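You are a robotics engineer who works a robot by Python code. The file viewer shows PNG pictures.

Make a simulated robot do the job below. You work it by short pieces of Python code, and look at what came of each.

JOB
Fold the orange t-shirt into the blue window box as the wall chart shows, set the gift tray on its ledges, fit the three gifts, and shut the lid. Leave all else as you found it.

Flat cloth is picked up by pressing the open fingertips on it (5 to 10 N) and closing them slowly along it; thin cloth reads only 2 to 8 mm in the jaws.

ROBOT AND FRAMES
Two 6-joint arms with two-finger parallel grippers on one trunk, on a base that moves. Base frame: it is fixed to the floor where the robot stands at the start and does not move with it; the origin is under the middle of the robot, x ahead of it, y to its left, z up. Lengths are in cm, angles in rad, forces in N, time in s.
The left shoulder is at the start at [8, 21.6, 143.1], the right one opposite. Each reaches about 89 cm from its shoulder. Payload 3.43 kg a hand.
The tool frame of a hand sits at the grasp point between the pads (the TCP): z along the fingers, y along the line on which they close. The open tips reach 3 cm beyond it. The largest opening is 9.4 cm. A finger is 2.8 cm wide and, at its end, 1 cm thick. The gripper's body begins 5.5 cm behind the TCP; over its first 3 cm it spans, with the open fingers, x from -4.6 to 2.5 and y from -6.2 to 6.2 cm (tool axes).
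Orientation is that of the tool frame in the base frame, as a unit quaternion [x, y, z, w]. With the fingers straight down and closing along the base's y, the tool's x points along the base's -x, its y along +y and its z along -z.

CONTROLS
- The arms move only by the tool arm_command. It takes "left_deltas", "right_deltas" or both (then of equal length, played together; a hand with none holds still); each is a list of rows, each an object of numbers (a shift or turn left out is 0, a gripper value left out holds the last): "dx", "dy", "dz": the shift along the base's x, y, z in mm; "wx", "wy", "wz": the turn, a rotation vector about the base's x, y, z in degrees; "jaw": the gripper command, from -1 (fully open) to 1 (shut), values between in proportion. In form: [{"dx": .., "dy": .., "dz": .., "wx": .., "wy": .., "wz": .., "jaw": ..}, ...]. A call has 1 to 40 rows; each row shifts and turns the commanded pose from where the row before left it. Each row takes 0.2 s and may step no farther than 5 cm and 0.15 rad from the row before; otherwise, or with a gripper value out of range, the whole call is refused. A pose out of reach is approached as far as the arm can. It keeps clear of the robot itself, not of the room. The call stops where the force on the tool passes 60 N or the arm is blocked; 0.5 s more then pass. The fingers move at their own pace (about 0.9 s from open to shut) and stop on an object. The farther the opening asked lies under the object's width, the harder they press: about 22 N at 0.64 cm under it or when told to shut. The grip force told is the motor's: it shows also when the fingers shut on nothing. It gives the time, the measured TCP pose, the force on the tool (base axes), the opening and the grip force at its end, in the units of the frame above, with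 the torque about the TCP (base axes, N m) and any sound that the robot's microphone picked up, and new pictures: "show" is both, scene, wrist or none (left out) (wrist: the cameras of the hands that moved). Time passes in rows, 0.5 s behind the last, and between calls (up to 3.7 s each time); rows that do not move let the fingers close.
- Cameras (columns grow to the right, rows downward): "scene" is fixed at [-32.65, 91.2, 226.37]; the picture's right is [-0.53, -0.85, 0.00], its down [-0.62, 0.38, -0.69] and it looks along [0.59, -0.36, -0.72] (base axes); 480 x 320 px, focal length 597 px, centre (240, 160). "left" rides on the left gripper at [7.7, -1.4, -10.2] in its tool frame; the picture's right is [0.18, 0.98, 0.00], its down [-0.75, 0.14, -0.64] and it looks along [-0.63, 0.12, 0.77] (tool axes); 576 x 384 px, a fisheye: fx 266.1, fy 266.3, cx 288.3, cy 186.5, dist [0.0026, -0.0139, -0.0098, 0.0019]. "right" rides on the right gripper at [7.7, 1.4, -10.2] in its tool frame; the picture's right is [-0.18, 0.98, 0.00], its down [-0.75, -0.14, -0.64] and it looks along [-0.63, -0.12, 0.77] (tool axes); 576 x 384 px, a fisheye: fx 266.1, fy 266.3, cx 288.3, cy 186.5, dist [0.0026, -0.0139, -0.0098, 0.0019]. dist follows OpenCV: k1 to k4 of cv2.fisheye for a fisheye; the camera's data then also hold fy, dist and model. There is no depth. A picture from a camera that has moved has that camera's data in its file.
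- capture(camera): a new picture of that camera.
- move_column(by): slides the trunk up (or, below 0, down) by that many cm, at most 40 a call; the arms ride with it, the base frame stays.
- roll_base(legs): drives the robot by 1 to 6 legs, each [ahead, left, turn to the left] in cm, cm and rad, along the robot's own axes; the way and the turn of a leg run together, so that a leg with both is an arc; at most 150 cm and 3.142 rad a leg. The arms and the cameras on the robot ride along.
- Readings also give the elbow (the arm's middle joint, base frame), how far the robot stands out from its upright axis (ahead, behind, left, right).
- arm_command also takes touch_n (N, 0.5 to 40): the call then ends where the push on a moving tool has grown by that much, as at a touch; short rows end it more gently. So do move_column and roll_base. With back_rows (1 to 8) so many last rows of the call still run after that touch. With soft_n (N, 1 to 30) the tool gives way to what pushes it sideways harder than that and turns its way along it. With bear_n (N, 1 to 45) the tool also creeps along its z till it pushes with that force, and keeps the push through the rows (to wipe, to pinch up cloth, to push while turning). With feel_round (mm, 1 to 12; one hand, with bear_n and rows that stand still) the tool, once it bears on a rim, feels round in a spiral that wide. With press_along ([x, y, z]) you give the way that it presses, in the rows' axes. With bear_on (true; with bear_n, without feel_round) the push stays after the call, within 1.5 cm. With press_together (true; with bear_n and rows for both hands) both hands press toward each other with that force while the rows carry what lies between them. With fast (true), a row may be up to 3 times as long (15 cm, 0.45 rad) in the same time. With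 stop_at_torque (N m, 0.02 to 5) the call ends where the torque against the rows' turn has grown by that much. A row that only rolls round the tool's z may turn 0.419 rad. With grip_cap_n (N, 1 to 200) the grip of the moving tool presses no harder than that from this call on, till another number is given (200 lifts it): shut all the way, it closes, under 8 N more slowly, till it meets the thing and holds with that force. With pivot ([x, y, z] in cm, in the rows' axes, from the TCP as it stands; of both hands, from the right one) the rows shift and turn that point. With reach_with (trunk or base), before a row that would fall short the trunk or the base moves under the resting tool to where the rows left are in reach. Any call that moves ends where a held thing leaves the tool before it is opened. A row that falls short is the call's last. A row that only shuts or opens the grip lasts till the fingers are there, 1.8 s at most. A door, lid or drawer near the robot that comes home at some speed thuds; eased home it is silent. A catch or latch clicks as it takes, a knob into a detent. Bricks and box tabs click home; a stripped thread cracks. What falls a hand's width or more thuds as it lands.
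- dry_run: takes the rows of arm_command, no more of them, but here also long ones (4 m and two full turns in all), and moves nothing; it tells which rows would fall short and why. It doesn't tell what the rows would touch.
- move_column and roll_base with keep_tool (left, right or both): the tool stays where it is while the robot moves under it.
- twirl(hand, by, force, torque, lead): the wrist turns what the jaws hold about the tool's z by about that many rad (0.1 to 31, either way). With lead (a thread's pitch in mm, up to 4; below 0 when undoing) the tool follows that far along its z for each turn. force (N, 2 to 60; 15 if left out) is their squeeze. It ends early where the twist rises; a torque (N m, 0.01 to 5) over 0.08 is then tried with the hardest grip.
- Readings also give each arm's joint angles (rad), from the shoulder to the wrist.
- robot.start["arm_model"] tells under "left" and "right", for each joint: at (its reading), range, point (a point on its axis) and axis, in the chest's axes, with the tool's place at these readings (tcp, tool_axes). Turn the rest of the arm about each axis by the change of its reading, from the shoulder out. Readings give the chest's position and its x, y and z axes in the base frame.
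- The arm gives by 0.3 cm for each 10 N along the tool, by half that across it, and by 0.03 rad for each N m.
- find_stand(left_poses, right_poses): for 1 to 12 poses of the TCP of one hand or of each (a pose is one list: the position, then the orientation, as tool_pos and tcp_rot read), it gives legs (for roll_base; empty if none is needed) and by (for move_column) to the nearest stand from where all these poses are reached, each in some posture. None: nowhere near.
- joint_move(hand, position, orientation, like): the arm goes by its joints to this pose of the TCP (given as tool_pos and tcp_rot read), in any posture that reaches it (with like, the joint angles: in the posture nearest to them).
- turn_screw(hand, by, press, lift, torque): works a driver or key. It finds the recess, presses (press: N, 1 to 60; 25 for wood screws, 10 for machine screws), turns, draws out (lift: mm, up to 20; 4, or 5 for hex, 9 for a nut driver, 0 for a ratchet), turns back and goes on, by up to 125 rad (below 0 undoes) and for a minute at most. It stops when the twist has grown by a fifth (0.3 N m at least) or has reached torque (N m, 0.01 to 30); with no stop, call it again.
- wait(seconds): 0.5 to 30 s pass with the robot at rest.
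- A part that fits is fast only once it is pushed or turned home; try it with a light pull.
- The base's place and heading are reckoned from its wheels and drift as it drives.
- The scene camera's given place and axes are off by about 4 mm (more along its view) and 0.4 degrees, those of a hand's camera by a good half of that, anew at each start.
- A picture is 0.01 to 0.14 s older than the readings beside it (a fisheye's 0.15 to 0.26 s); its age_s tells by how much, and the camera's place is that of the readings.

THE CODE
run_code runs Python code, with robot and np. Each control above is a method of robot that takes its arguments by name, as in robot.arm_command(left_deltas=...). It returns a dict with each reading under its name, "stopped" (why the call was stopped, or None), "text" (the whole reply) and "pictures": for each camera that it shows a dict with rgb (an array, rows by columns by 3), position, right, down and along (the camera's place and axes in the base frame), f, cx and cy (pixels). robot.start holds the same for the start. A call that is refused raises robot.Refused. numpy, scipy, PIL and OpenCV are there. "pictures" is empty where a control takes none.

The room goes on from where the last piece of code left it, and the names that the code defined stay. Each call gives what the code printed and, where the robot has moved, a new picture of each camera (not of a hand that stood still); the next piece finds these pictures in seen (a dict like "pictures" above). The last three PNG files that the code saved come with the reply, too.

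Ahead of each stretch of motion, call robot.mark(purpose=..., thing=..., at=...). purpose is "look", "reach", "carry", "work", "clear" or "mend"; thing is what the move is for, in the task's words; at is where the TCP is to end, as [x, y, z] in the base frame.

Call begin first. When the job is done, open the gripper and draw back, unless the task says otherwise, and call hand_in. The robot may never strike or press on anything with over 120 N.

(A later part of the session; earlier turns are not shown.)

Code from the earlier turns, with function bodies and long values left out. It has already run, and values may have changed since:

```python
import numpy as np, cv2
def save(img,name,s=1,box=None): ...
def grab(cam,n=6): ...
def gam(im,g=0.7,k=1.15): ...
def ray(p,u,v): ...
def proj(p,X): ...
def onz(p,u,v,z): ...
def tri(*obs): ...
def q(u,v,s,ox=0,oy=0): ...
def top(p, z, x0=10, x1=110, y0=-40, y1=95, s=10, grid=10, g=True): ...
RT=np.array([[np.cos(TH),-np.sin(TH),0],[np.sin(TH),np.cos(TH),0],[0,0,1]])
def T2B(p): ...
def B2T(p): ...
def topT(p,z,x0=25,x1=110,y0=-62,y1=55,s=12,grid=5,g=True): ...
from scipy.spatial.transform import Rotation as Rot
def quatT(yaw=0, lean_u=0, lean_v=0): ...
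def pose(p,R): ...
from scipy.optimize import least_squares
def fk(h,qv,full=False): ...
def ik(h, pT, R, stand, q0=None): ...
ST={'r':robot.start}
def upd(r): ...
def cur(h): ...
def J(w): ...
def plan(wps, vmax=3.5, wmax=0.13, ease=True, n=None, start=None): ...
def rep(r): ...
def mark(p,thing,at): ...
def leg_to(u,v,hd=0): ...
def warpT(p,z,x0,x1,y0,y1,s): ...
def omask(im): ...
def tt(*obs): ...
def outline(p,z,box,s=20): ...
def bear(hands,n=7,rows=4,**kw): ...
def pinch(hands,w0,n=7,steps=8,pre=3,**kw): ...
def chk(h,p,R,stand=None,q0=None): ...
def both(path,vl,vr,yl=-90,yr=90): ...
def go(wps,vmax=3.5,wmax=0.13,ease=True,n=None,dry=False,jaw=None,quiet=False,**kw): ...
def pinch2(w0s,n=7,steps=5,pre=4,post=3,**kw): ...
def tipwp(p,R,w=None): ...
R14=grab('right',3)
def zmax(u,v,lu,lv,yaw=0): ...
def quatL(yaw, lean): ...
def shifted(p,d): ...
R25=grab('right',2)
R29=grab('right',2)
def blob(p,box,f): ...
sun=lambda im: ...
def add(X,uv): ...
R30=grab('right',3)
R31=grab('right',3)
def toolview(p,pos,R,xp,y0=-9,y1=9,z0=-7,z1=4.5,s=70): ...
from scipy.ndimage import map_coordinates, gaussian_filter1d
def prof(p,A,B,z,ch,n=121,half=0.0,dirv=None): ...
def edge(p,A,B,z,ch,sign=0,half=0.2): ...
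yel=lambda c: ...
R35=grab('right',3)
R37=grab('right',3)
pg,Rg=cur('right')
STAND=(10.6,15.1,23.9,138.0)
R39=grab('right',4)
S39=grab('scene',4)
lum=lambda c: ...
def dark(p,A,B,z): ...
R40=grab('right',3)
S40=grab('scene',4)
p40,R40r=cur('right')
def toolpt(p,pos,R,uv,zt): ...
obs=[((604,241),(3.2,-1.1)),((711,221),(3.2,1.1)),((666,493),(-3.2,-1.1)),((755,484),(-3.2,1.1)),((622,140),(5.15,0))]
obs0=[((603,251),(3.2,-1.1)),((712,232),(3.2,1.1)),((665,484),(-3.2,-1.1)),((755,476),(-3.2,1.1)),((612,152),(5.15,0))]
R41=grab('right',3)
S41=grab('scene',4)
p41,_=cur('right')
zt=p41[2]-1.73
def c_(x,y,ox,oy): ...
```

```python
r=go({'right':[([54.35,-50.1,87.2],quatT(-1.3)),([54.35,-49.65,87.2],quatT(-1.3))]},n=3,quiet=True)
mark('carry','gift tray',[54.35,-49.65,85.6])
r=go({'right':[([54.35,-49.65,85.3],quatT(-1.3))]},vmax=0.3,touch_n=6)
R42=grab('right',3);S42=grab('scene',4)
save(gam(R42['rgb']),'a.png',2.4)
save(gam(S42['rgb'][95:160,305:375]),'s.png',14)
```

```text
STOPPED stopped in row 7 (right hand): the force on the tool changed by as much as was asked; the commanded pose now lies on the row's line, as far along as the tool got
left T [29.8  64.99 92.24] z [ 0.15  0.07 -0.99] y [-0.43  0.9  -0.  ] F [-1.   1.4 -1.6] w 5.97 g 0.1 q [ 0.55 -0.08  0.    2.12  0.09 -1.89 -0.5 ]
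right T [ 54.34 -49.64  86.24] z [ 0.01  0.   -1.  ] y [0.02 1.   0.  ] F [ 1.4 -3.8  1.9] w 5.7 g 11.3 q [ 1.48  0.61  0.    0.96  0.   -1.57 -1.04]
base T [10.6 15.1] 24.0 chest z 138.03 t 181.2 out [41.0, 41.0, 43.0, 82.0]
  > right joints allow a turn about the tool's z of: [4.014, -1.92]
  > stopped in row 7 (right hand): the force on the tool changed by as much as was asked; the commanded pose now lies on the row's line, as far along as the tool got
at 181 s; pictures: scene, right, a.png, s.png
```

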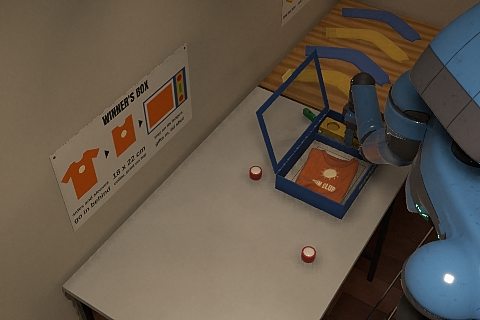

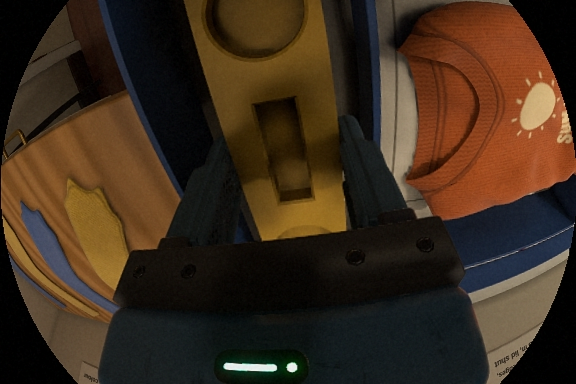

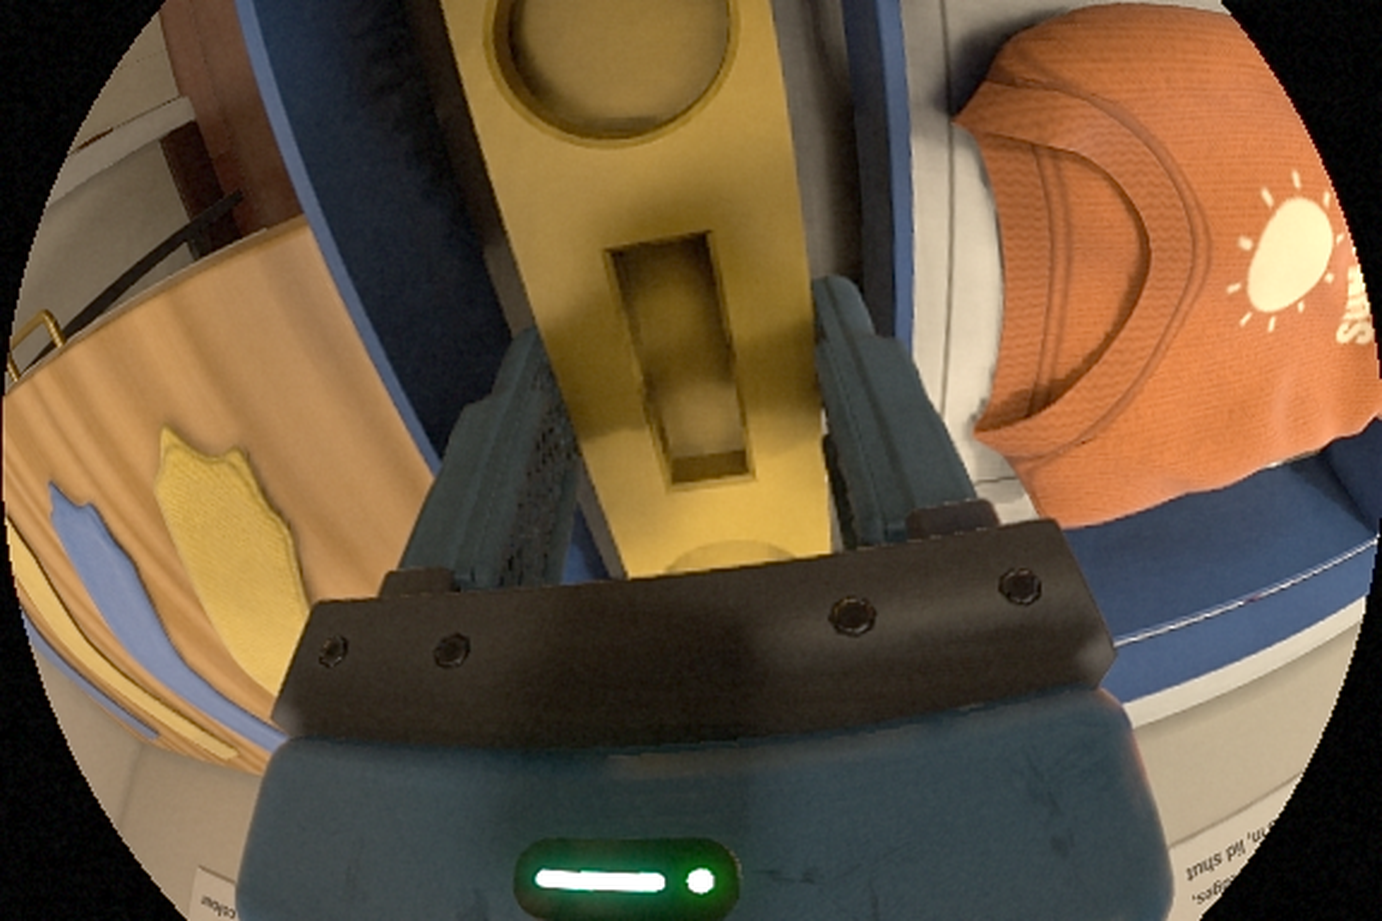

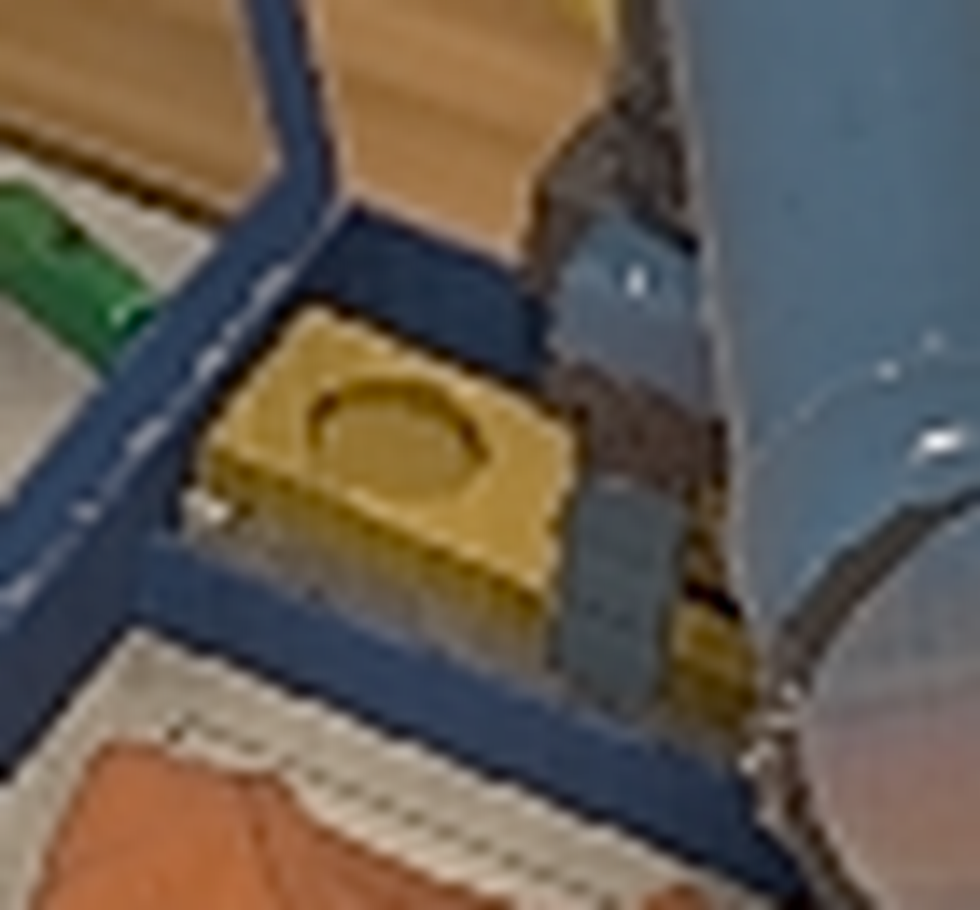

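```python
# tilt by aligning the tray's top face with the picture taken right after the grip
pT,RTl=pg,Rg
def face(p,pos,R,x):
    a=np.linspace(-5.5,7.0,126);b=np.linspace(-2.6,2.6,53);A,B=np.meshgrid(a,b)
    Pt=Rot.from_rotvec([x[3],x[2],0]).apply(np.stack([A,B,0*A],-1).reshape(-1,3))+[x[0],x[4],1.73+x[1]]
    uv=proj(p,T2B(pos)+R.apply(Pt));g=p['rgb'].sum(-1);g=np.log(g+20);g=cv2.GaussianBlur(g,(0,0),1.0)-cv2.GaussianBlur(g,(0,0),3)
    return map_coordinates(g,[uv[:,1],uv[:,0]],order=1,mode='nearest'),A.ravel(),B.ravel()
ref,A_,B_=face(R37,pg,Rg,[0]*5)
msk=(np.abs(np.maximum(np.abs(A_)-3.2,np.abs(B_)-1.05))<0.22)|((np.abs(np.hypot(A_-7.4,B_)-2.2)<0.25))
def campose(p):  # tool pose from camera data
    Rc=np.c_[p['right'],p['down'],p['along']];Rc0=np.c_[R37['right'],R37['down'],R37['along']]
    D=Rot.from_matrix(Rc@Rc0.T);R=D*Rg;return B2T(p['position']+D.apply(T2B(pg)-R37['position'])),R
for nm,p,t0 in (('39',R39,0),('40',R40,-.14),('41',R41,0),('42',R42,-.04)):
    pos,R=campose(p);s=least_squares(lambda x:(face(p,pos,R,[x[0],x[1],x[2],0,x[3]])[0]-ref)[msk],[0,0,t0,0],diff_step=None,x_scale=[.1,.1,.02,.1]);print(nm,pos,s.x,np.degrees(s.x[2]).round(1))
for nm,obs in (('far left',[(R25,c_(1028-630,712-420,145,150)),(R29,c_(1018-630,1112-840,85,170))]),('far right',[(R25,c_(790-630,657-420,145,150)),(R29,c_(808-630,1103-840,85,170)),(R14,c_(782-630,272,135,140))])):
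    for z in (83.3,83.5): print(nm,z,[B2T(onz(p,*uv,z)) for p,uv in obs])
print('line29',[dark(R29,(u,-41.2),(u,-42.6),80.3)[1].round(2) for u in (47.5,57,60,63)])
print('line42',[dark(R42,(u,-41.7),(u,-42.9),80.3)[1].round(2) for u in (53,56,59)])
```

```text
39 [ 54.15 -50.35  91.93] [ 0.03 -0.01  0.01  0.01] 0.5
40 [ 54.84 -50.22  88.51] [ 0.14 -0.02 -0.14  0.02] -7.9
41 [ 54.34 -50.23  86.93] [ 0.05 -0.07 -0.02  0.02] -1.2
42 [ 54.34 -49.65  86.25] [ 0.08 -0.12 -0.04  0.02] -2.4
far left 83.3 [array([ 66.46, -46.07,  83.3 ]), array([ 66.5 , -46.26,  83.3 ])]
far left 83.5 [array([ 66.23, -45.78,  83.5 ]), array([ 66.3 , -45.97,  83.5 ])]
far right 83.3 [array([ 66.27, -52.88,  83.3 ]), array([ 66.25, -52.97,  83.3 ]), array([ 66.21, -52.84,  83.3 ])]
far right 83.5 [array([ 66.04, -52.51,  83.5 ]), array([ 66.05, -52.62,  83.5 ]), array([ 66.04, -52.66,  83.5 ])]
line29 [np.float64(-41.92), np.float64(-42.02), np.float64(-42.03), np.float64(-42.05)]
line42 [np.float64(-42.17), np.float64(-42.26), np.float64(-42.35)]
at 181 s; pictures: none, as the robot has not moved
```

```python
mark('mend','gift tray',[54.35,-49.8,85.8])
r=go({'right':[([54.35,-49.8,86.2],quatT(-2.0))]},n=3,quiet=True)
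r=go({'right':[([54.35,-49.8,85.65],quatT(-2.0))]},n=3,ease=False,touch_n=8)
R43=grab('right',3);S43=grab('scene',4)
def tilt(p,t0=0):
    pos,R=campose(p);s=least_squares(lambda x:(face(p,pos,R,[x[0],x[1],x[2],0,x[3]])[0]-ref)[msk],[0,0,t0,0],x_scale=[.1,.1,.02,.1])
    zb=pos[2]-3.53-s.x[1];print(pos,s.x,'tilt',np.degrees(s.x[2]).round(1),'bottom far/near',(zb-11.3*s.x[2]).round(2),(zb+11.3*s.x[2]).round(2))
tilt(R43,-0.02)
save(gam(S43['rgb'][95:160,305:375]),'s.png',14)
```

```text
left T [29.8  64.99 92.24] z [ 0.15  0.07 -0.99] y [-0.43  0.9  -0.  ] F [-0.9  1.5 -1.7] w 5.97 g 0.1 q [ 0.55 -0.08  0.    2.12  0.09 -1.89 -0.5 ]
right T [ 54.38 -49.81  85.82] z [-0.01  0.   -1.  ] y [0.03 1.   0.  ] F [ 0.5 -1.7  2.4] w 5.74 g 11.3 q [ 1.48  0.62  0.    0.92 -0.   -1.55 -1.02]
base T [10.6 15.1] 24.0 chest z 138.03 t 183.2 out [41.0, 41.0, 43.0, 82.0]
  > right joints allow a turn about the tool's z of: [4.014, -1.92]
[ 54.37 -49.81  85.82] [ 0.07 -0.13 -0.02  0.03] tilt -1.2 bottom far/near 82.67 82.18
at 183 s; pictures: scene, right, s.png
```

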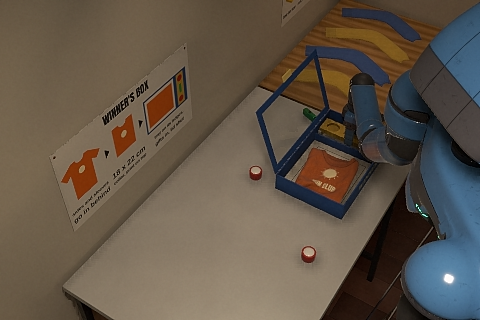

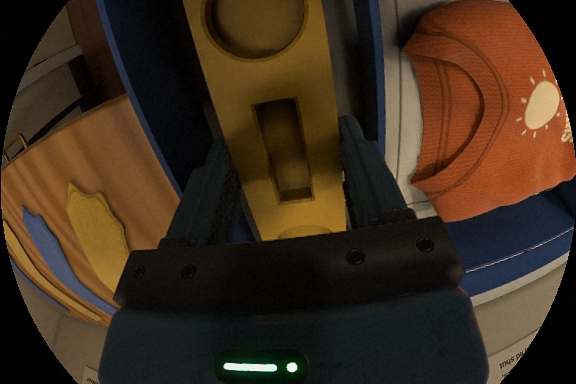

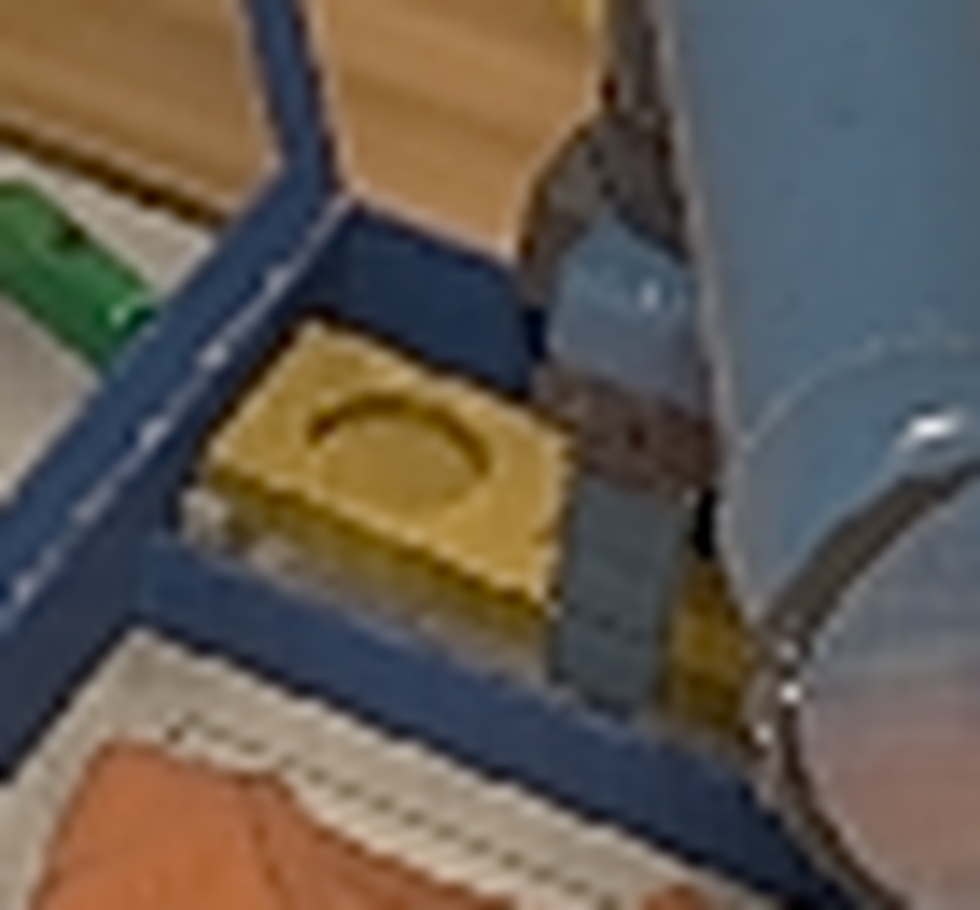

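```python
r=go({'right':[([54.37,-49.8,85.45],quatT(-1.8))]},n=2,touch_n=8)
R44=grab('right',2);tilt(R44,-0.01)
mark('clear','gift tray',[54.4,-49.7,95])
r=upd(robot.arm_command(right_deltas=[{'jaw':J(6.6)},{'dx':0.0},{'dx':0.0}]))
print(r['right_gripper_width'])
r=go({'right':[([54.37,-49.7,88],quatT(-1.8)),([54.0,-49.5,91.5],quatT(-1.8)),([51,-47.5,95],quatT(-1.8,3,-4))]},vmax=1.8)
r=upd(robot.wait(seconds=0.5))
R45=grab('right',4);S45=grab('scene',4)
save(gam(R45['rgb']),'a.png',2.4)
save(topT(R45,84.0,x0=41,x1=69,y0=-58,y1=-38,s=40,grid=1),'b.png')
save(gam(S45['rgb']),'s.png',8,(270,70,410,220))
```

```text
left T [29.79 65.01 92.23] z [ 0.15  0.07 -0.99] y [-0.43  0.9  -0.  ] F [-1.   1.4 -1.7] w 5.97 g 0.1 q [ 0.55 -0.08  0.    2.12  0.09 -1.89 -0.5 ]
right T [ 54.36 -49.79  85.59] z [ 0. -0. -1.] y [ 0.03  1.   -0.  ] F [ 1.4 -2.   5.9] w 5.7 g 10.7 q [ 1.48  0.62  0.    0.92  0.   -1.54 -1.02]
base T [10.6 15.1] 23.9 chest z 138.04 t 183.9 out [41.0, 41.0, 43.0, 82.0]
  > right joints allow a turn about the tool's z of: [4.014, -1.92]
[ 54.35 -49.81  85.59] [ 0.03 -0.14  0.01  0.03] tilt 0.5 bottom far/near 82.1 82.3
6.61
left T [29.81 64.97 92.25] z [ 0.15  0.07 -0.99] y [-0.43  0.9  -0.  ] F [-1.   1.4 -1.9] w 5.97 g 0.2 q [ 0.55 -0.08  0.    2.12  0.09 -1.89 -0.5 ]
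right T [ 50.96 -47.52  94.82] z [ 0.06 -0.07 -1.  ] y [ 0.03  1.   -0.07] F [ 0.7 -1.8 -1. ] w 6.61 g 0.0 q [ 1.52  0.46  0.    1.49  0.02 -1.85 -1.07]
base T [10.6 15.1] 23.9 chest z 138.03 t 187.8 out [41.0, 41.0, 43.0, 78.0]
  > right joints allow a turn about the tool's z of: [4.014, -1.92]
at 188 s; pictures: scene, right, a.png, b.png, s.png
```

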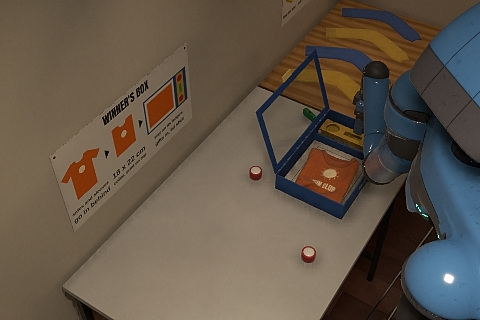

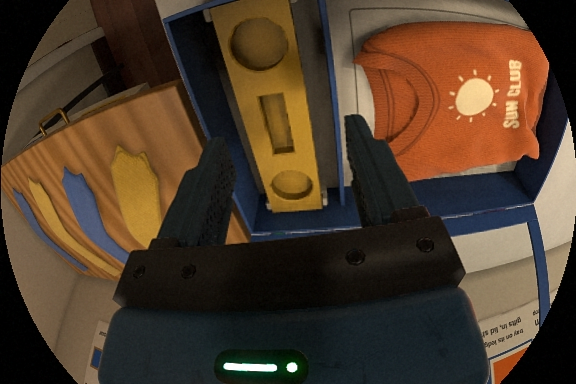

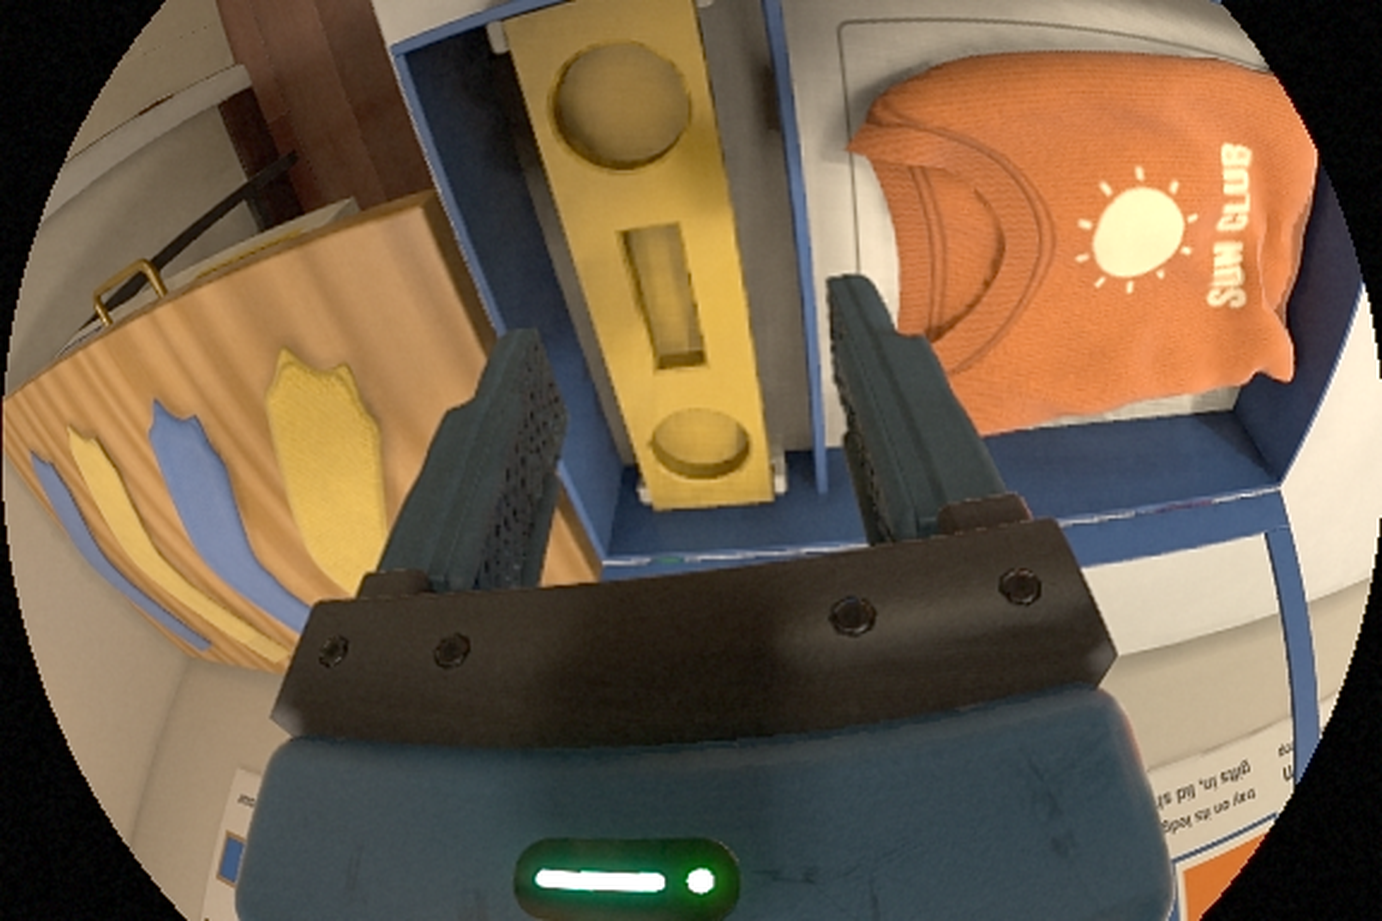

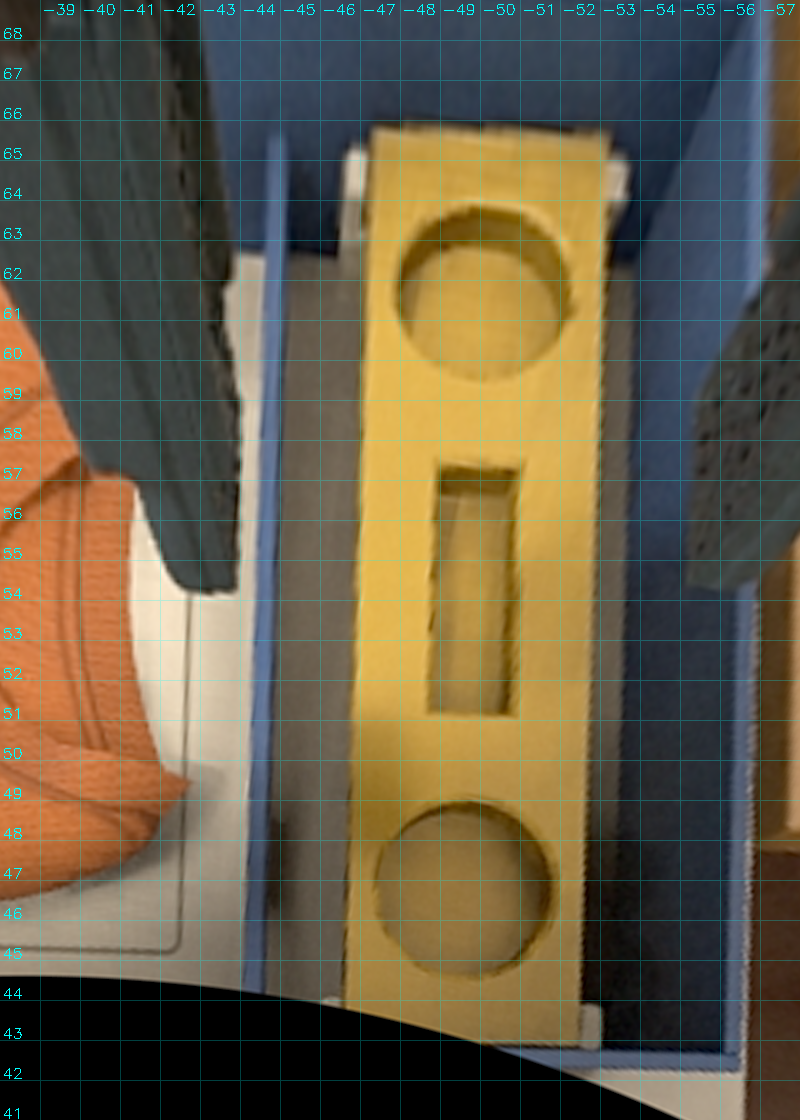

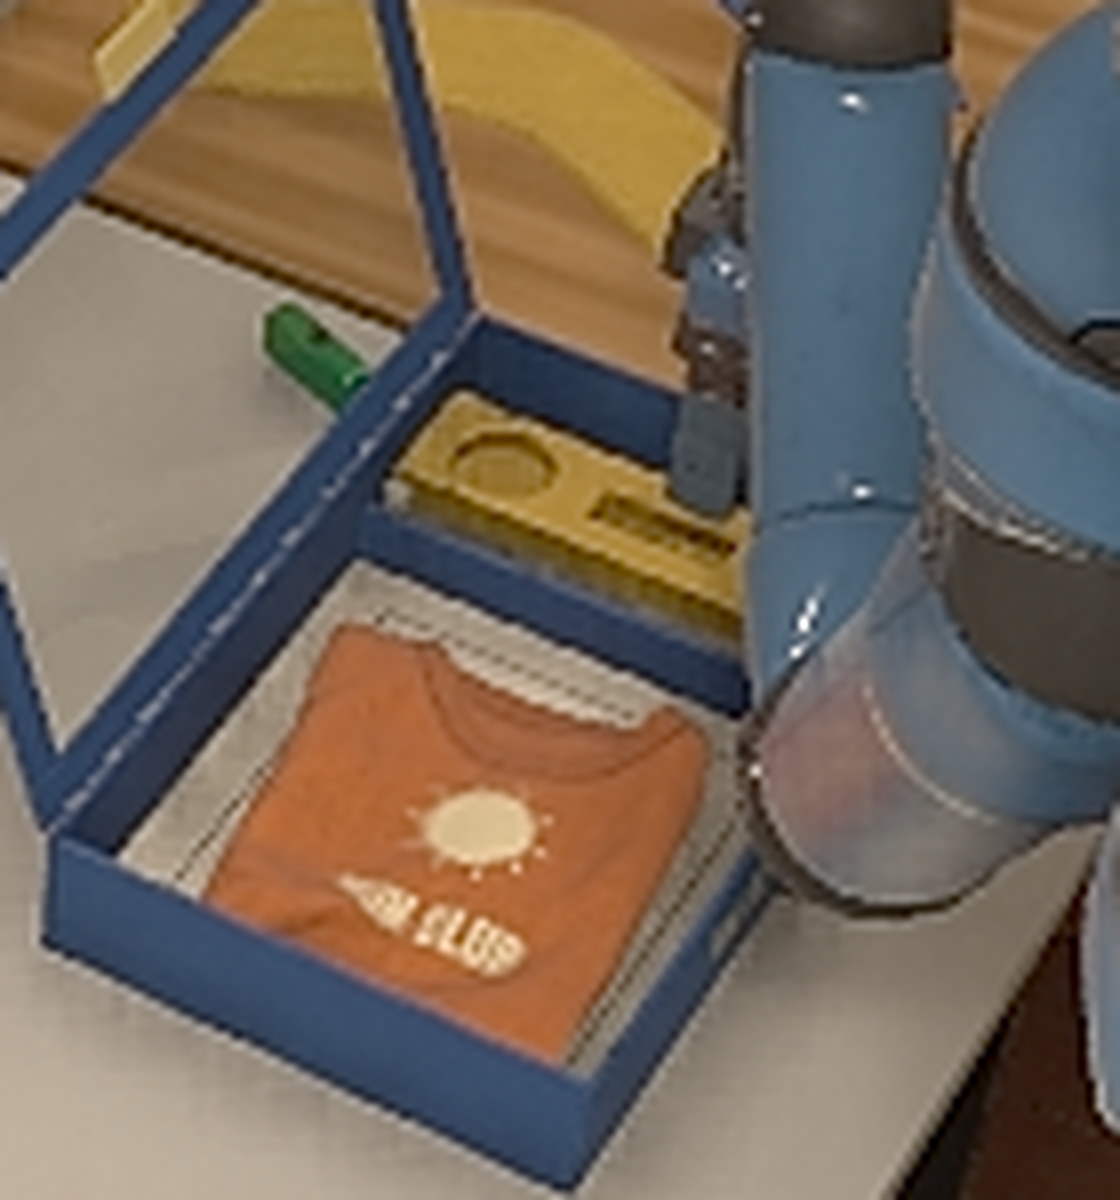

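```python
def circ(p,c,r,z,ch,sign,dr=0.5,angs=None):
    c=np.array(c,float)
    for it in range(2):
        pts=[]
        for a in (angs if angs is not None else np.arange(0,360,15)):
            d=np.array([np.cos(np.radians(a)),np.sin(np.radians(a))]);pts.append(edge(p,c+d*(r-dr),c+d*(r+dr),z,ch,sign,half=0.1))
        pts=np.array(pts);s=least_squares(lambda x:np.hypot(*(pts-x[:2]).T)-x[2],[*c,r],loss='soft_l1',f_scale=0.04);c=s.x[:2];r=s.x[2]
    return np.r_[c,r,np.median(np.abs(s.fun))]
red=lambda c:(c[...,0]-c[...,1])/(c[...,0]+c[...,1]+10)
for z in (83.0,83.3,83.6):
    c=B2T(onz(R35,470,31,z))[:2];a=circ(R35,c,1.5,z,red,1);o=circ(R35,a[:2],2.0,z,red,-1,dr=0.35,angs=np.arange(100,261,15))
    c=B2T(onz(R30,104,150.5,z))[:2];b=circ(R30,c,1.5,z,red,1);print(z,a,o,b)
print('red1',B2T(onz(R31,*q(1116,187,2.2),83.3)))
# collision model: robot samples (centre, radius) against the lid plate and box walls
def lidpts(hl=(67.15,-18.4),rot=-1.9,ang=109):
    ex=np.array([np.cos(np.radians(rot)),np.sin(np.radians(rot)),0]);ey=np.array([-ex[1],ex[0],0]);h=np.array([*hl,86.7])
    d=-ex*np.cos(np.radians(ang))+np.array([0,0,np.sin(np.radians(ang))])
    lid=np.array([h+d*a-ey*b for a in np.linspace(0,24,25) for b in np.linspace(0,37.2,38)])
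    w=[h-ex*a-ey*b+[0,0,-c] for c in (0,2,4,6) for a,b in [(0,t) for t in np.linspace(0,37.2,38)]+[(24,t) for t in np.linspace(0,37.2,38)]+[(t,0) for t in np.linspace(0,24,25)]+[(t,37.2) for t in np.linspace(0,24,25)]]
    return lid,np.array(w)
LID,WALL=lidpts()
def boxd(Pt,lo,hi): return np.linalg.norm(np.maximum(0,np.maximum(np.array(lo)-Pt,Pt-np.array(hi))),axis=1).min()
def segd(Pn,a,b):
    t=np.clip((Pn-a)@(b-a)/((b-a)@(b-a)),0,1);return np.linalg.norm(Pn-a-t[:,None]*(b-a),axis=1).min()
def clear(h,p,R,w,stand=None,q0=None,obs=None):
    stand=stand or STAND;O=np.vstack([LID,WALL]) if obs is None else obs
    qq,e=ik(h,p,R,stand,q0 if q0 is not None else ST['r'][h+'_joint angles']);_,_,pts=fk(h,qq,True)
    Rc=Rot.from_euler('z',np.radians(stand[2])).as_matrix();c=np.array([stand[0],stand[1],stand[3]]);el=Rc@pts[3]+c;wr=Rc@pts[5]+c
    M=RT.T@R.as_matrix();Pt=(O-np.array(p))@M;sy=1.4 if h=='right' else -1.4
    d=dict(fing=min(boxd(Pt,[-1.4,w/2,-5.5],[1.4,w/2+1.5,3]),boxd(Pt,[-1.4,-w/2-1.5,-5.5],[1.4,-w/2,3])),body=boxd(Pt,[-4.6,-6.2,-13],[2.8,6.2,-5.5]),cam=boxd(Pt,[2,sy-2,-14],[10,sy+2,-9]),
           wrist=segd(O,np.array(p)-13*M[:,2],wr)-4.6,fore=segd(O,wr,el)-4.5)
    return {k:round(float(v),1) for k,v in d.items()},qq.round(2),round(e,2)
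def quatD(az,lean):  # camera side and wrist lean toward azimuth az (table frame)
    return Rot.from_euler('z',az-180,degrees=True)*quatT(0,lean,0)
STAND=(10.6,15.1,23.9,138.0)
for az in (45,60,75,90):
    for ln in (18,24,30):
        R=quatD(az,ln);p=tipwp((75.3,-19.3,82),R)[0];print(az,ln,*clear('right',p,R,6.5,q0=[.57,.7,0,1,0,-1.5,1.9]))
```

```text
83.0 [ 75.16 -19.53   1.62   0.  ] [ 75.25 -19.55   2.08   0.  ] [ 75.05 -19.59   1.67   0.03]
83.3 [ 75.39 -19.58   1.59   0.  ] [ 75.48 -19.6    2.04   0.01] [ 74.74 -19.26   1.65   0.03]
83.6 [ 75.62 -19.63   1.56   0.01] [ 75.71 -19.65   2.     0.01] [ 74.42 -18.94   1.62   0.03]
red1 [46.01 -0.41 83.3 ]
45 18 {'fing': 4.1, 'body': 2.2, 'cam': 9.7, 'wrist': 3.4, 'fore': 1.4} [ 0.65  0.62  0.    0.88 -0.27 -1.66  2.12] 0.0
45 24 {'fing': 4.2, 'body': 3.1, 'cam': 10.9, 'wrist': 5.0, 'fore': 3.1} [ 0.62  0.69  0.    0.72 -0.35 -1.64  2.17] 0.0
45 30 {'fing': 4.2, 'body': 4.1, 'cam': 12.1, 'wrist': 6.6, 'fore': 4.6} [ 0.58  0.8   0.    0.46 -0.42 -1.58  2.25] 0.0
60 18 {'fing': 3.4, 'body': 0.8, 'cam': 9.0, 'wrist': 2.9, 'fore': 2.1} [ 0.64  0.54  0.    1.   -0.3  -1.64  1.87] 0.0
60 24 {'fing': 3.4, 'body': 1.8, 'cam': 10.1, 'wrist': 4.4, 'fore': 4.2} [ 0.6   0.58  0.    0.91 -0.39 -1.63  1.92] 0.0
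60 30 {'fing': 3.5, 'body': 2.7, 'cam': 11.2, 'wrist': 5.9, 'fore': 6.0} [ 0.56  0.63  0.    0.79 -0.48 -1.62  1.98] 0.0
75 18 {'fing': 2.9, 'body': 0.0, 'cam': 8.1, 'wrist': 2.2, 'fore': 2.5} [ 0.63  0.48  0.    1.11 -0.31 -1.6   1.61] 0.0
75 24 {'fing': 3.3, 'body': 0.3, 'cam': 9.1, 'wrist': 3.6, 'fore': 4.7} [ 0.59  0.49  0.    1.07 -0.42 -1.59  1.66] 0.0
75 30 {'fing': 3.3, 'body': 1.2, 'cam': 10.2, 'wrist': 5.0, 'fore': 6.7} [ 0.54  0.5   0.    1.01 -0.52 -1.58  1.72] 0.0
90 18 {'fing': 2.0, 'body': 0.0, 'cam': 7.0, 'wrist': 1.4, 'fore': 2.3} [ 0.63  0.41  0.    1.21 -0.31 -1.56  1.35] 0.0
90 24 {'fing': 2.5, 'body': 0.0, 'cam': 8.0, 'wrist': 2.7, 'fore': 4.6} [ 0.59  0.4   0.    1.2  -0.41 -1.53  1.4 ] 0.0
90 30 {'fing': 2.9, 'body': 0.0, 'cam': 8.9, 'wrist': 4.0, 'fore': 6.8} [ 0.54  0.39  0.    1.18 -0.52 -1.51  1.46] 0.0
at 188 s; pictures: none, as the robot has not moved
```

```python
W={'right':[([48,-28,93],quatT(8,6,-6),6.6),([46.5,-8,91.5],quatT(16,6,0),6.6),([46.1,-0.4,88.5],quatT(20),6.6)]}
for p,R,w in W['right']: chk('right',p,R)
chk('right',[46.1,-0.4,84],quatT(20))
mark('reach','red gift',[46.1,-0.4,84.3])
r=go(W,vmax=3.5)
r=upd(robot.wait(seconds=0.5))
R46=grab('right',4)
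save(gam(R46['rgb']),'a.png',2.2)
save(topT(R46,83.0,x0=40,x1=52,y0=-7,y1=6,s=60,grid=1),'b.png')
```

```text
right [ 48 -28  93] [ 1.32 -0.06  0.    2.12  0.02 -1.91 -1.04] 0.0 elbow [ 27.  -2. 102.] wrist [ 46. -26. 113.]
right [46.5 -8.  91.5] [ 0.77 -0.44  0.    2.38  0.04 -1.85 -0.62] 0.0 elbow [ 15.   3. 104.] wrist [ 44.  -8. 112.]
right [46.1 -0.4 88.5] [ 0.37 -0.44  0.    2.29 -0.   -1.86 -0.3 ] 0.0 elbow [ 15.  -2. 104.] wrist [ 46.  -0. 109.]
right [46.1 -0.4 84. ] [ 0.37 -0.45  0.    2.16 -0.   -1.71 -0.3 ] 0.0 elbow [ 14.  -2. 104.] wrist [ 46.  -0. 104.]
Traceback (most recent call last):
  File "code70", line 6, in <module>
    r=go(W,vmax=3.5)
  File "code22", line 11, in go
    if 'every row is in reach' not in d: raise RuntimeError(d)
                                         ^^^^^^^^^^^^^^^^^^^^^
RuntimeError: right hand would fall short: row 9, 10, 11, 12, 13, 14, 15, 16 (row 9: the arm would meet the robot's body; short by 0.4 cm and 0.0 rad; no clear posture reaches the last pose from here; it does with the base -7.1 cm ahead and 7.1 to the left; it does with the tool turned by [-0.192, -0.192, 0.0] rad about the base axes; with reach_with the robot looks for a place from which the rows are in reach)
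at 188 s; pictures: scene
```

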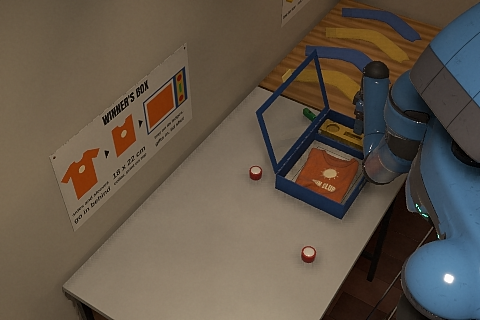

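```python
def pathclear(W,h,w=6.6,vmax=3.5,wmax=0.13,stand=None,obs=None,step=2):
    rows=plan(W,vmax,wmax)[h+'_deltas'];p,R=cur(h);qq=ST['r'][h+'_joint angles'];best={}
    for i,rw in enumerate(rows):
        p=p+B2T([rw['dx'],rw['dy'],rw['dz']])/10;R=Rot.from_rotvec(np.radians([rw['wx'],rw['wy'],rw['wz']]))*R
        if i%step and i<len(rows)-1: continue
        d,qq,e=clear(h,p,R,w,stand,qq,obs)
        for k,v in d.items():
            if k not in best or v<best[k][0]: best[k]=(v,i)
    print(len(rows),'rows; least clearance',best)
Rr2=quatD(45,24);zr=RT.T@Rr2.as_matrix()[:,2]
tip2=np.array([75.15,-19.55,82.0])
W={'right':[([55,-24,93.5],quatT(-35,8,-5),6.8),([64,-5,93.5],quatT(-85,6,0),6.8),([76,-9,92.5],quatD(55,16),6.8),tipwp(tip2-6*zr,Rr2,6.8)]}
pathclear(W,'right');go(W,dry=True)
```

```text
24 rows; least clearance {'fing': (3.9, 8), 'body': (4.0, 23), 'cam': (11.4, 23), 'wrist': (5.5, 23), 'fore': (4.4, 23)}
24 rows every row is in reach
at 188 s; pictures: scene
```

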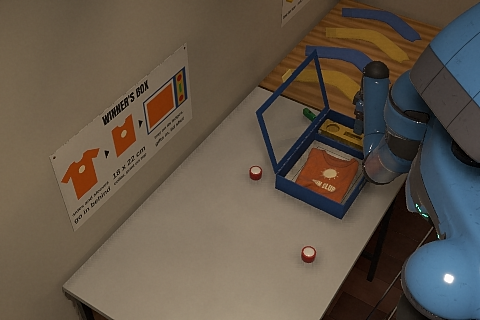

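```python
mark('reach','red gift',tipwp(tip2,Rr2)[0])
r=go(W)
r=upd(robot.wait(seconds=0.5))
R46=grab('right',4);S46=grab('scene',3)
save(gam(R46['rgb']),'a.png',2.2)
for z in (82.8,83.0,83.2):
    a=circ(R46,(75.15,-19.55),1.6,z,red,1,dr=0.6);b=circ(R35,(75.15,-19.55),1.6,z,red,1);c=circ(R30,(75.1,-19.6),1.6,z,red,1);print(z,a,b,c)
save(topT(R46,83.0,x0=69,x1=82,y0=-26,y1=-13,s=60,grid=1),'b.png')
```

```text
left T [29.81 64.99 92.23] z [ 0.15  0.07 -0.99] y [-0.43  0.9  -0.  ] F [-0.9  1.3 -1.8] w 5.97 g 0.0 q [ 0.55 -0.08  0.    2.12  0.09 -1.89 -0.5 ]
right T [ 77.79 -16.98  90.26] z [-0.29 -0.29 -0.91] y [ 0.71 -0.71  0.  ] F [ 0.8 -2.3 -1.5] w 6.61 g 0.1 q [ 0.59  0.68  0.    0.91 -0.35 -1.82  2.14]
base T [10.6 15.1] 24.0 chest z 138.03 t 193.5 out [62.0, 41.0, 43.0, 62.0]
  > right joints allow a turn about the tool's z of: [0.873, -5.061]
82.8 [ 74.93 -19.57   1.68   0.02] [ 75.   -19.49   1.65   0.01] [ 75.26 -19.8    1.69   0.03]
83.0 [ 75.11 -19.42   1.66   0.02] [ 75.15 -19.53   1.63   0.01] [ 75.05 -19.58   1.67   0.03]
83.2 [ 75.29 -19.28   1.63   0.02] [ 75.31 -19.56   1.61   0.01] [ 74.84 -19.37   1.66   0.03]
at 194 s; pictures: scene, right, a.png, b.png
```

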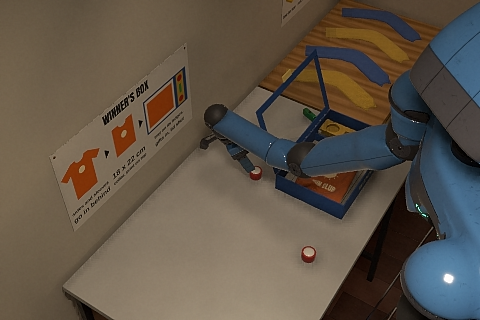

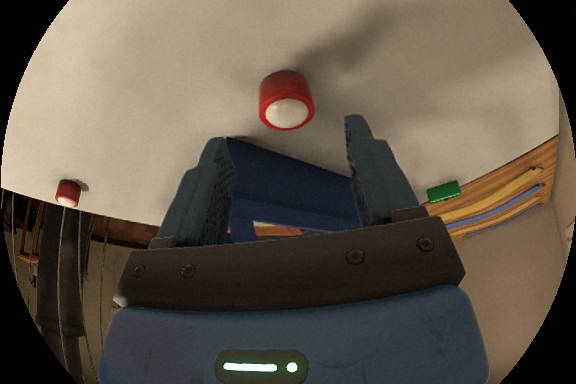

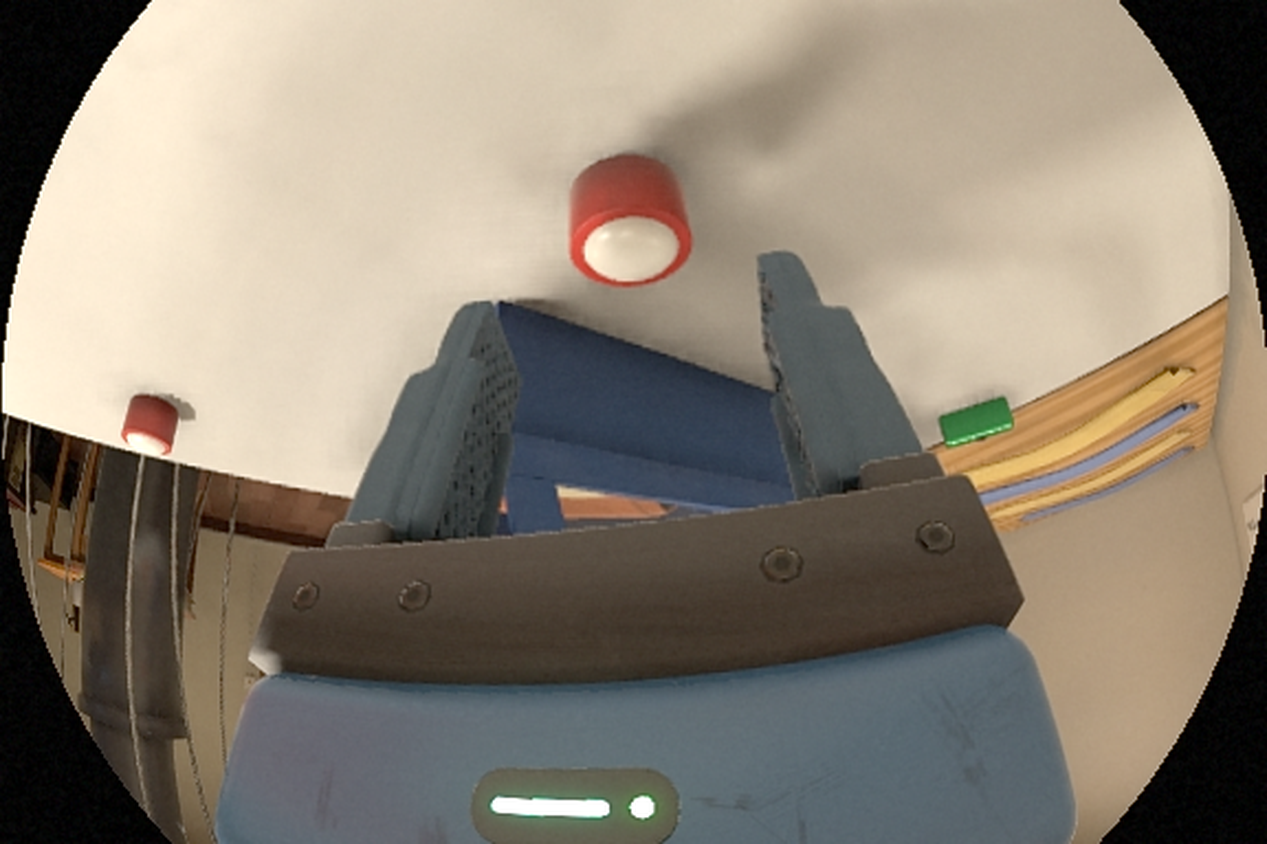

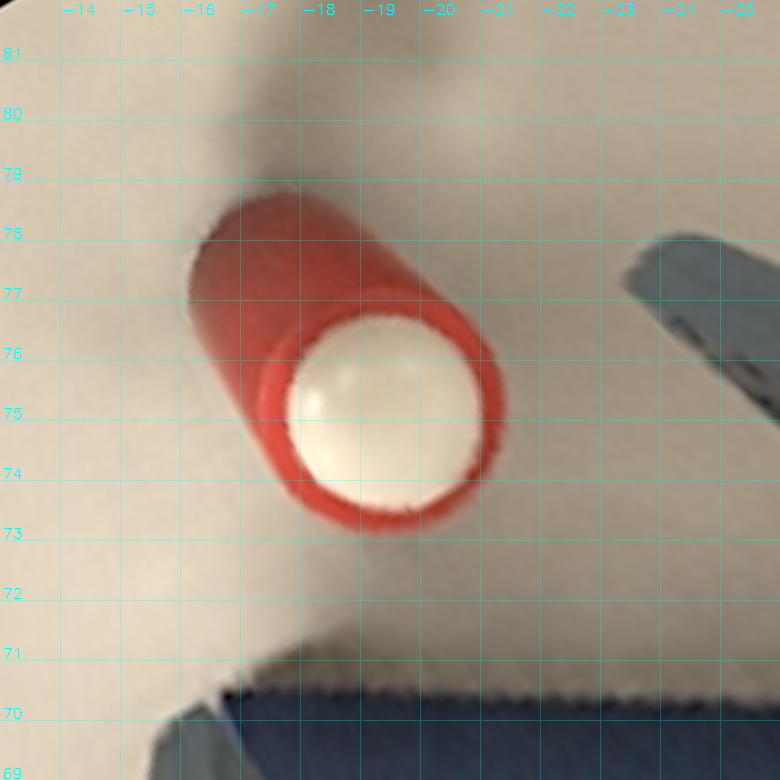

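```python
tip2=np.array([75.1-0.12,-19.5-0.12,82.05])
r=go({'right':[tipwp(tip2,Rr2,6.0)]},vmax=1.6,quiet=True)
r=upd(robot.arm_command(right_deltas=[{'jaw':1.0}]+[{'dx':0.0}]*3,grip_cap_n=18));rep(r)
R47=grab('right',4);pg2,Rg2=cur('right')
a=circ(R47,(75.1,-19.5),1.65,83.0,red,1,dr=0.4);print(a)
save(gam(R47['rgb']),'a.png',2.2)
```

```text
left T [29.81 64.98 92.24] z [ 0.15  0.07 -0.99] y [-0.43  0.9  -0.  ] F [-1.1  1.3 -1.7] w 5.97 g 0.1 q [ 0.55 -0.08  0.    2.12  0.09 -1.89 -0.5 ]
right T [ 75.82 -18.76  84.85] z [-0.29 -0.29 -0.91] y [ 0.71 -0.71  0.  ] F [ 0.9 -3.1 -0.4] w 4.07 g 16.4 q [ 0.63  0.65  0.    0.78 -0.35 -1.67  2.16]
base T [10.6 15.1] 23.9 chest z 138.03 t 197.3 out [60.0, 41.0, 43.0, 62.0]
  > right joints allow a turn about the tool's z of: [0.698, -5.061]
[ 74.97 -19.43   1.68   0.04]
at 197 s; pictures: scene, right, a.png
```

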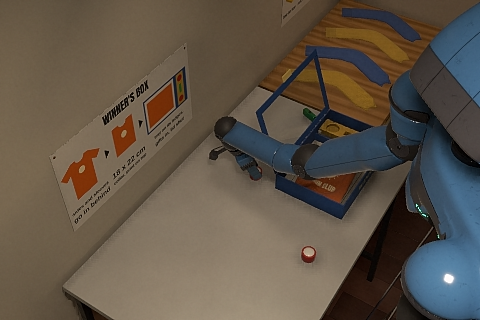

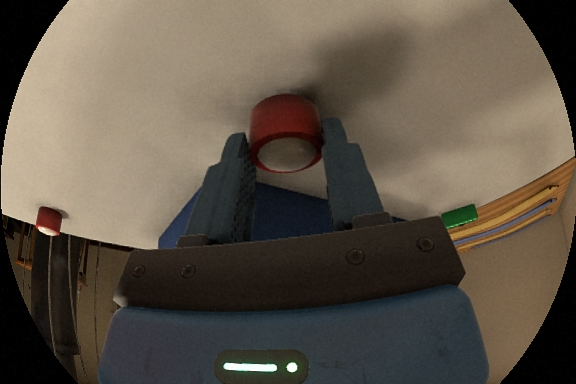

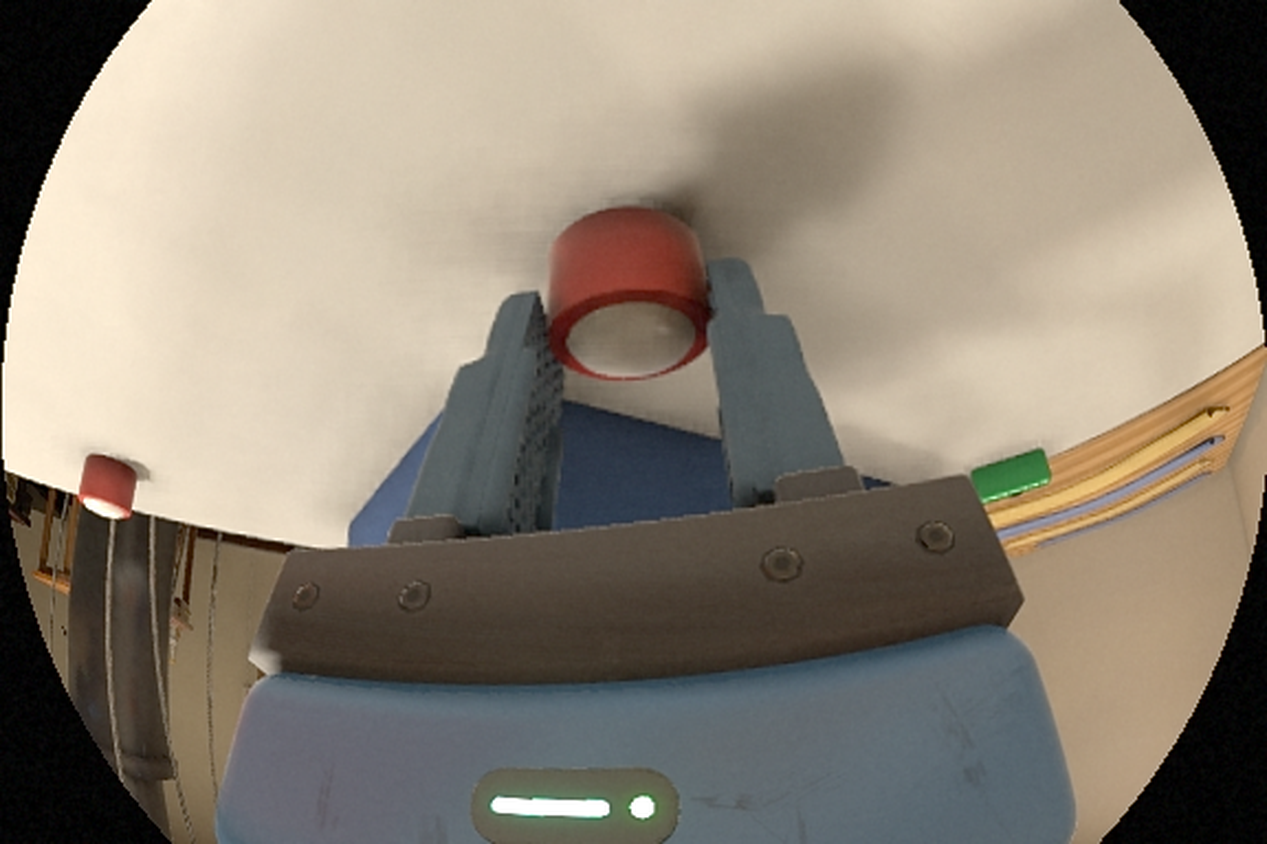

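```python
def Mt(R): return RT.T@R.as_matrix()
g2=Mt(Rg2).T@(np.array([75.1,-19.5,80.0])-pg2);print(g2);g2[1]=0
def heldwp(pt,R,g): return (np.array(pt,float)-Mt(R)@g,R)
Rp2=quatD(165,24)
W={'right':[heldwp((75.8,-17.8,83),Rr2,g2),heldwp((74.5,-10.5,87),quatD(62,22),g2),heldwp((64,-7.5,88.6),quatD(105,22),g2),heldwp((58,-25,88.6),quatD(145,24),g2),heldwp((60.5,-44,88),Rp2,g2),heldwp((61.7,-50.0,85.6),Rp2,g2)]}
pathclear(W,'right',w=4.1)
mark('carry','red gift',heldwp((61.7,-50.0,82.8),Rp2,g2)[0])
r=go(W)
r=upd(robot.wait(seconds=0.5))
R48=grab('right',4);S48=grab('scene',3)
save(gam(R48['rgb']),'a.png',2.2)
save(topT(R48,84.0,x0=48,x1=68,y0=-58,y1=-42,s=50,grid=1),'b.png')
```

```text
[1.04 0.01 4.85]
25 rows; least clearance {'fing': (2.2, 24), 'body': (3.0, 0), 'cam': (9.9, 24), 'wrist': (4.8, 0), 'fore': (3.2, 0)}
left T [29.81 64.97 92.25] z [ 0.15  0.07 -0.99] y [-0.43  0.9  -0.  ] F [-1.  1. -2.] w 5.97 g 0.0 q [ 0.55 -0.08  0.    2.12  0.09 -1.89 -0.5 ]
right T [ 60.61 -49.74  90.44] z [ 0.39 -0.11 -0.92] y [ 0.26  0.97 -0.  ] F [ 0.1 -2.1 -1.1] w 4.07 g 16.2 q [ 1.48  0.51  0.    1.21  0.3  -1.43 -0.8 ]
base T [10.6 15.1] 23.9 chest z 138.03 t 202.8 out [41.0, 41.0, 43.0, 83.0]
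  > right joints allow a turn about the tool's z of: [3.665, -2.094]
at 203 s; pictures: scene, right, a.png, b.png
```

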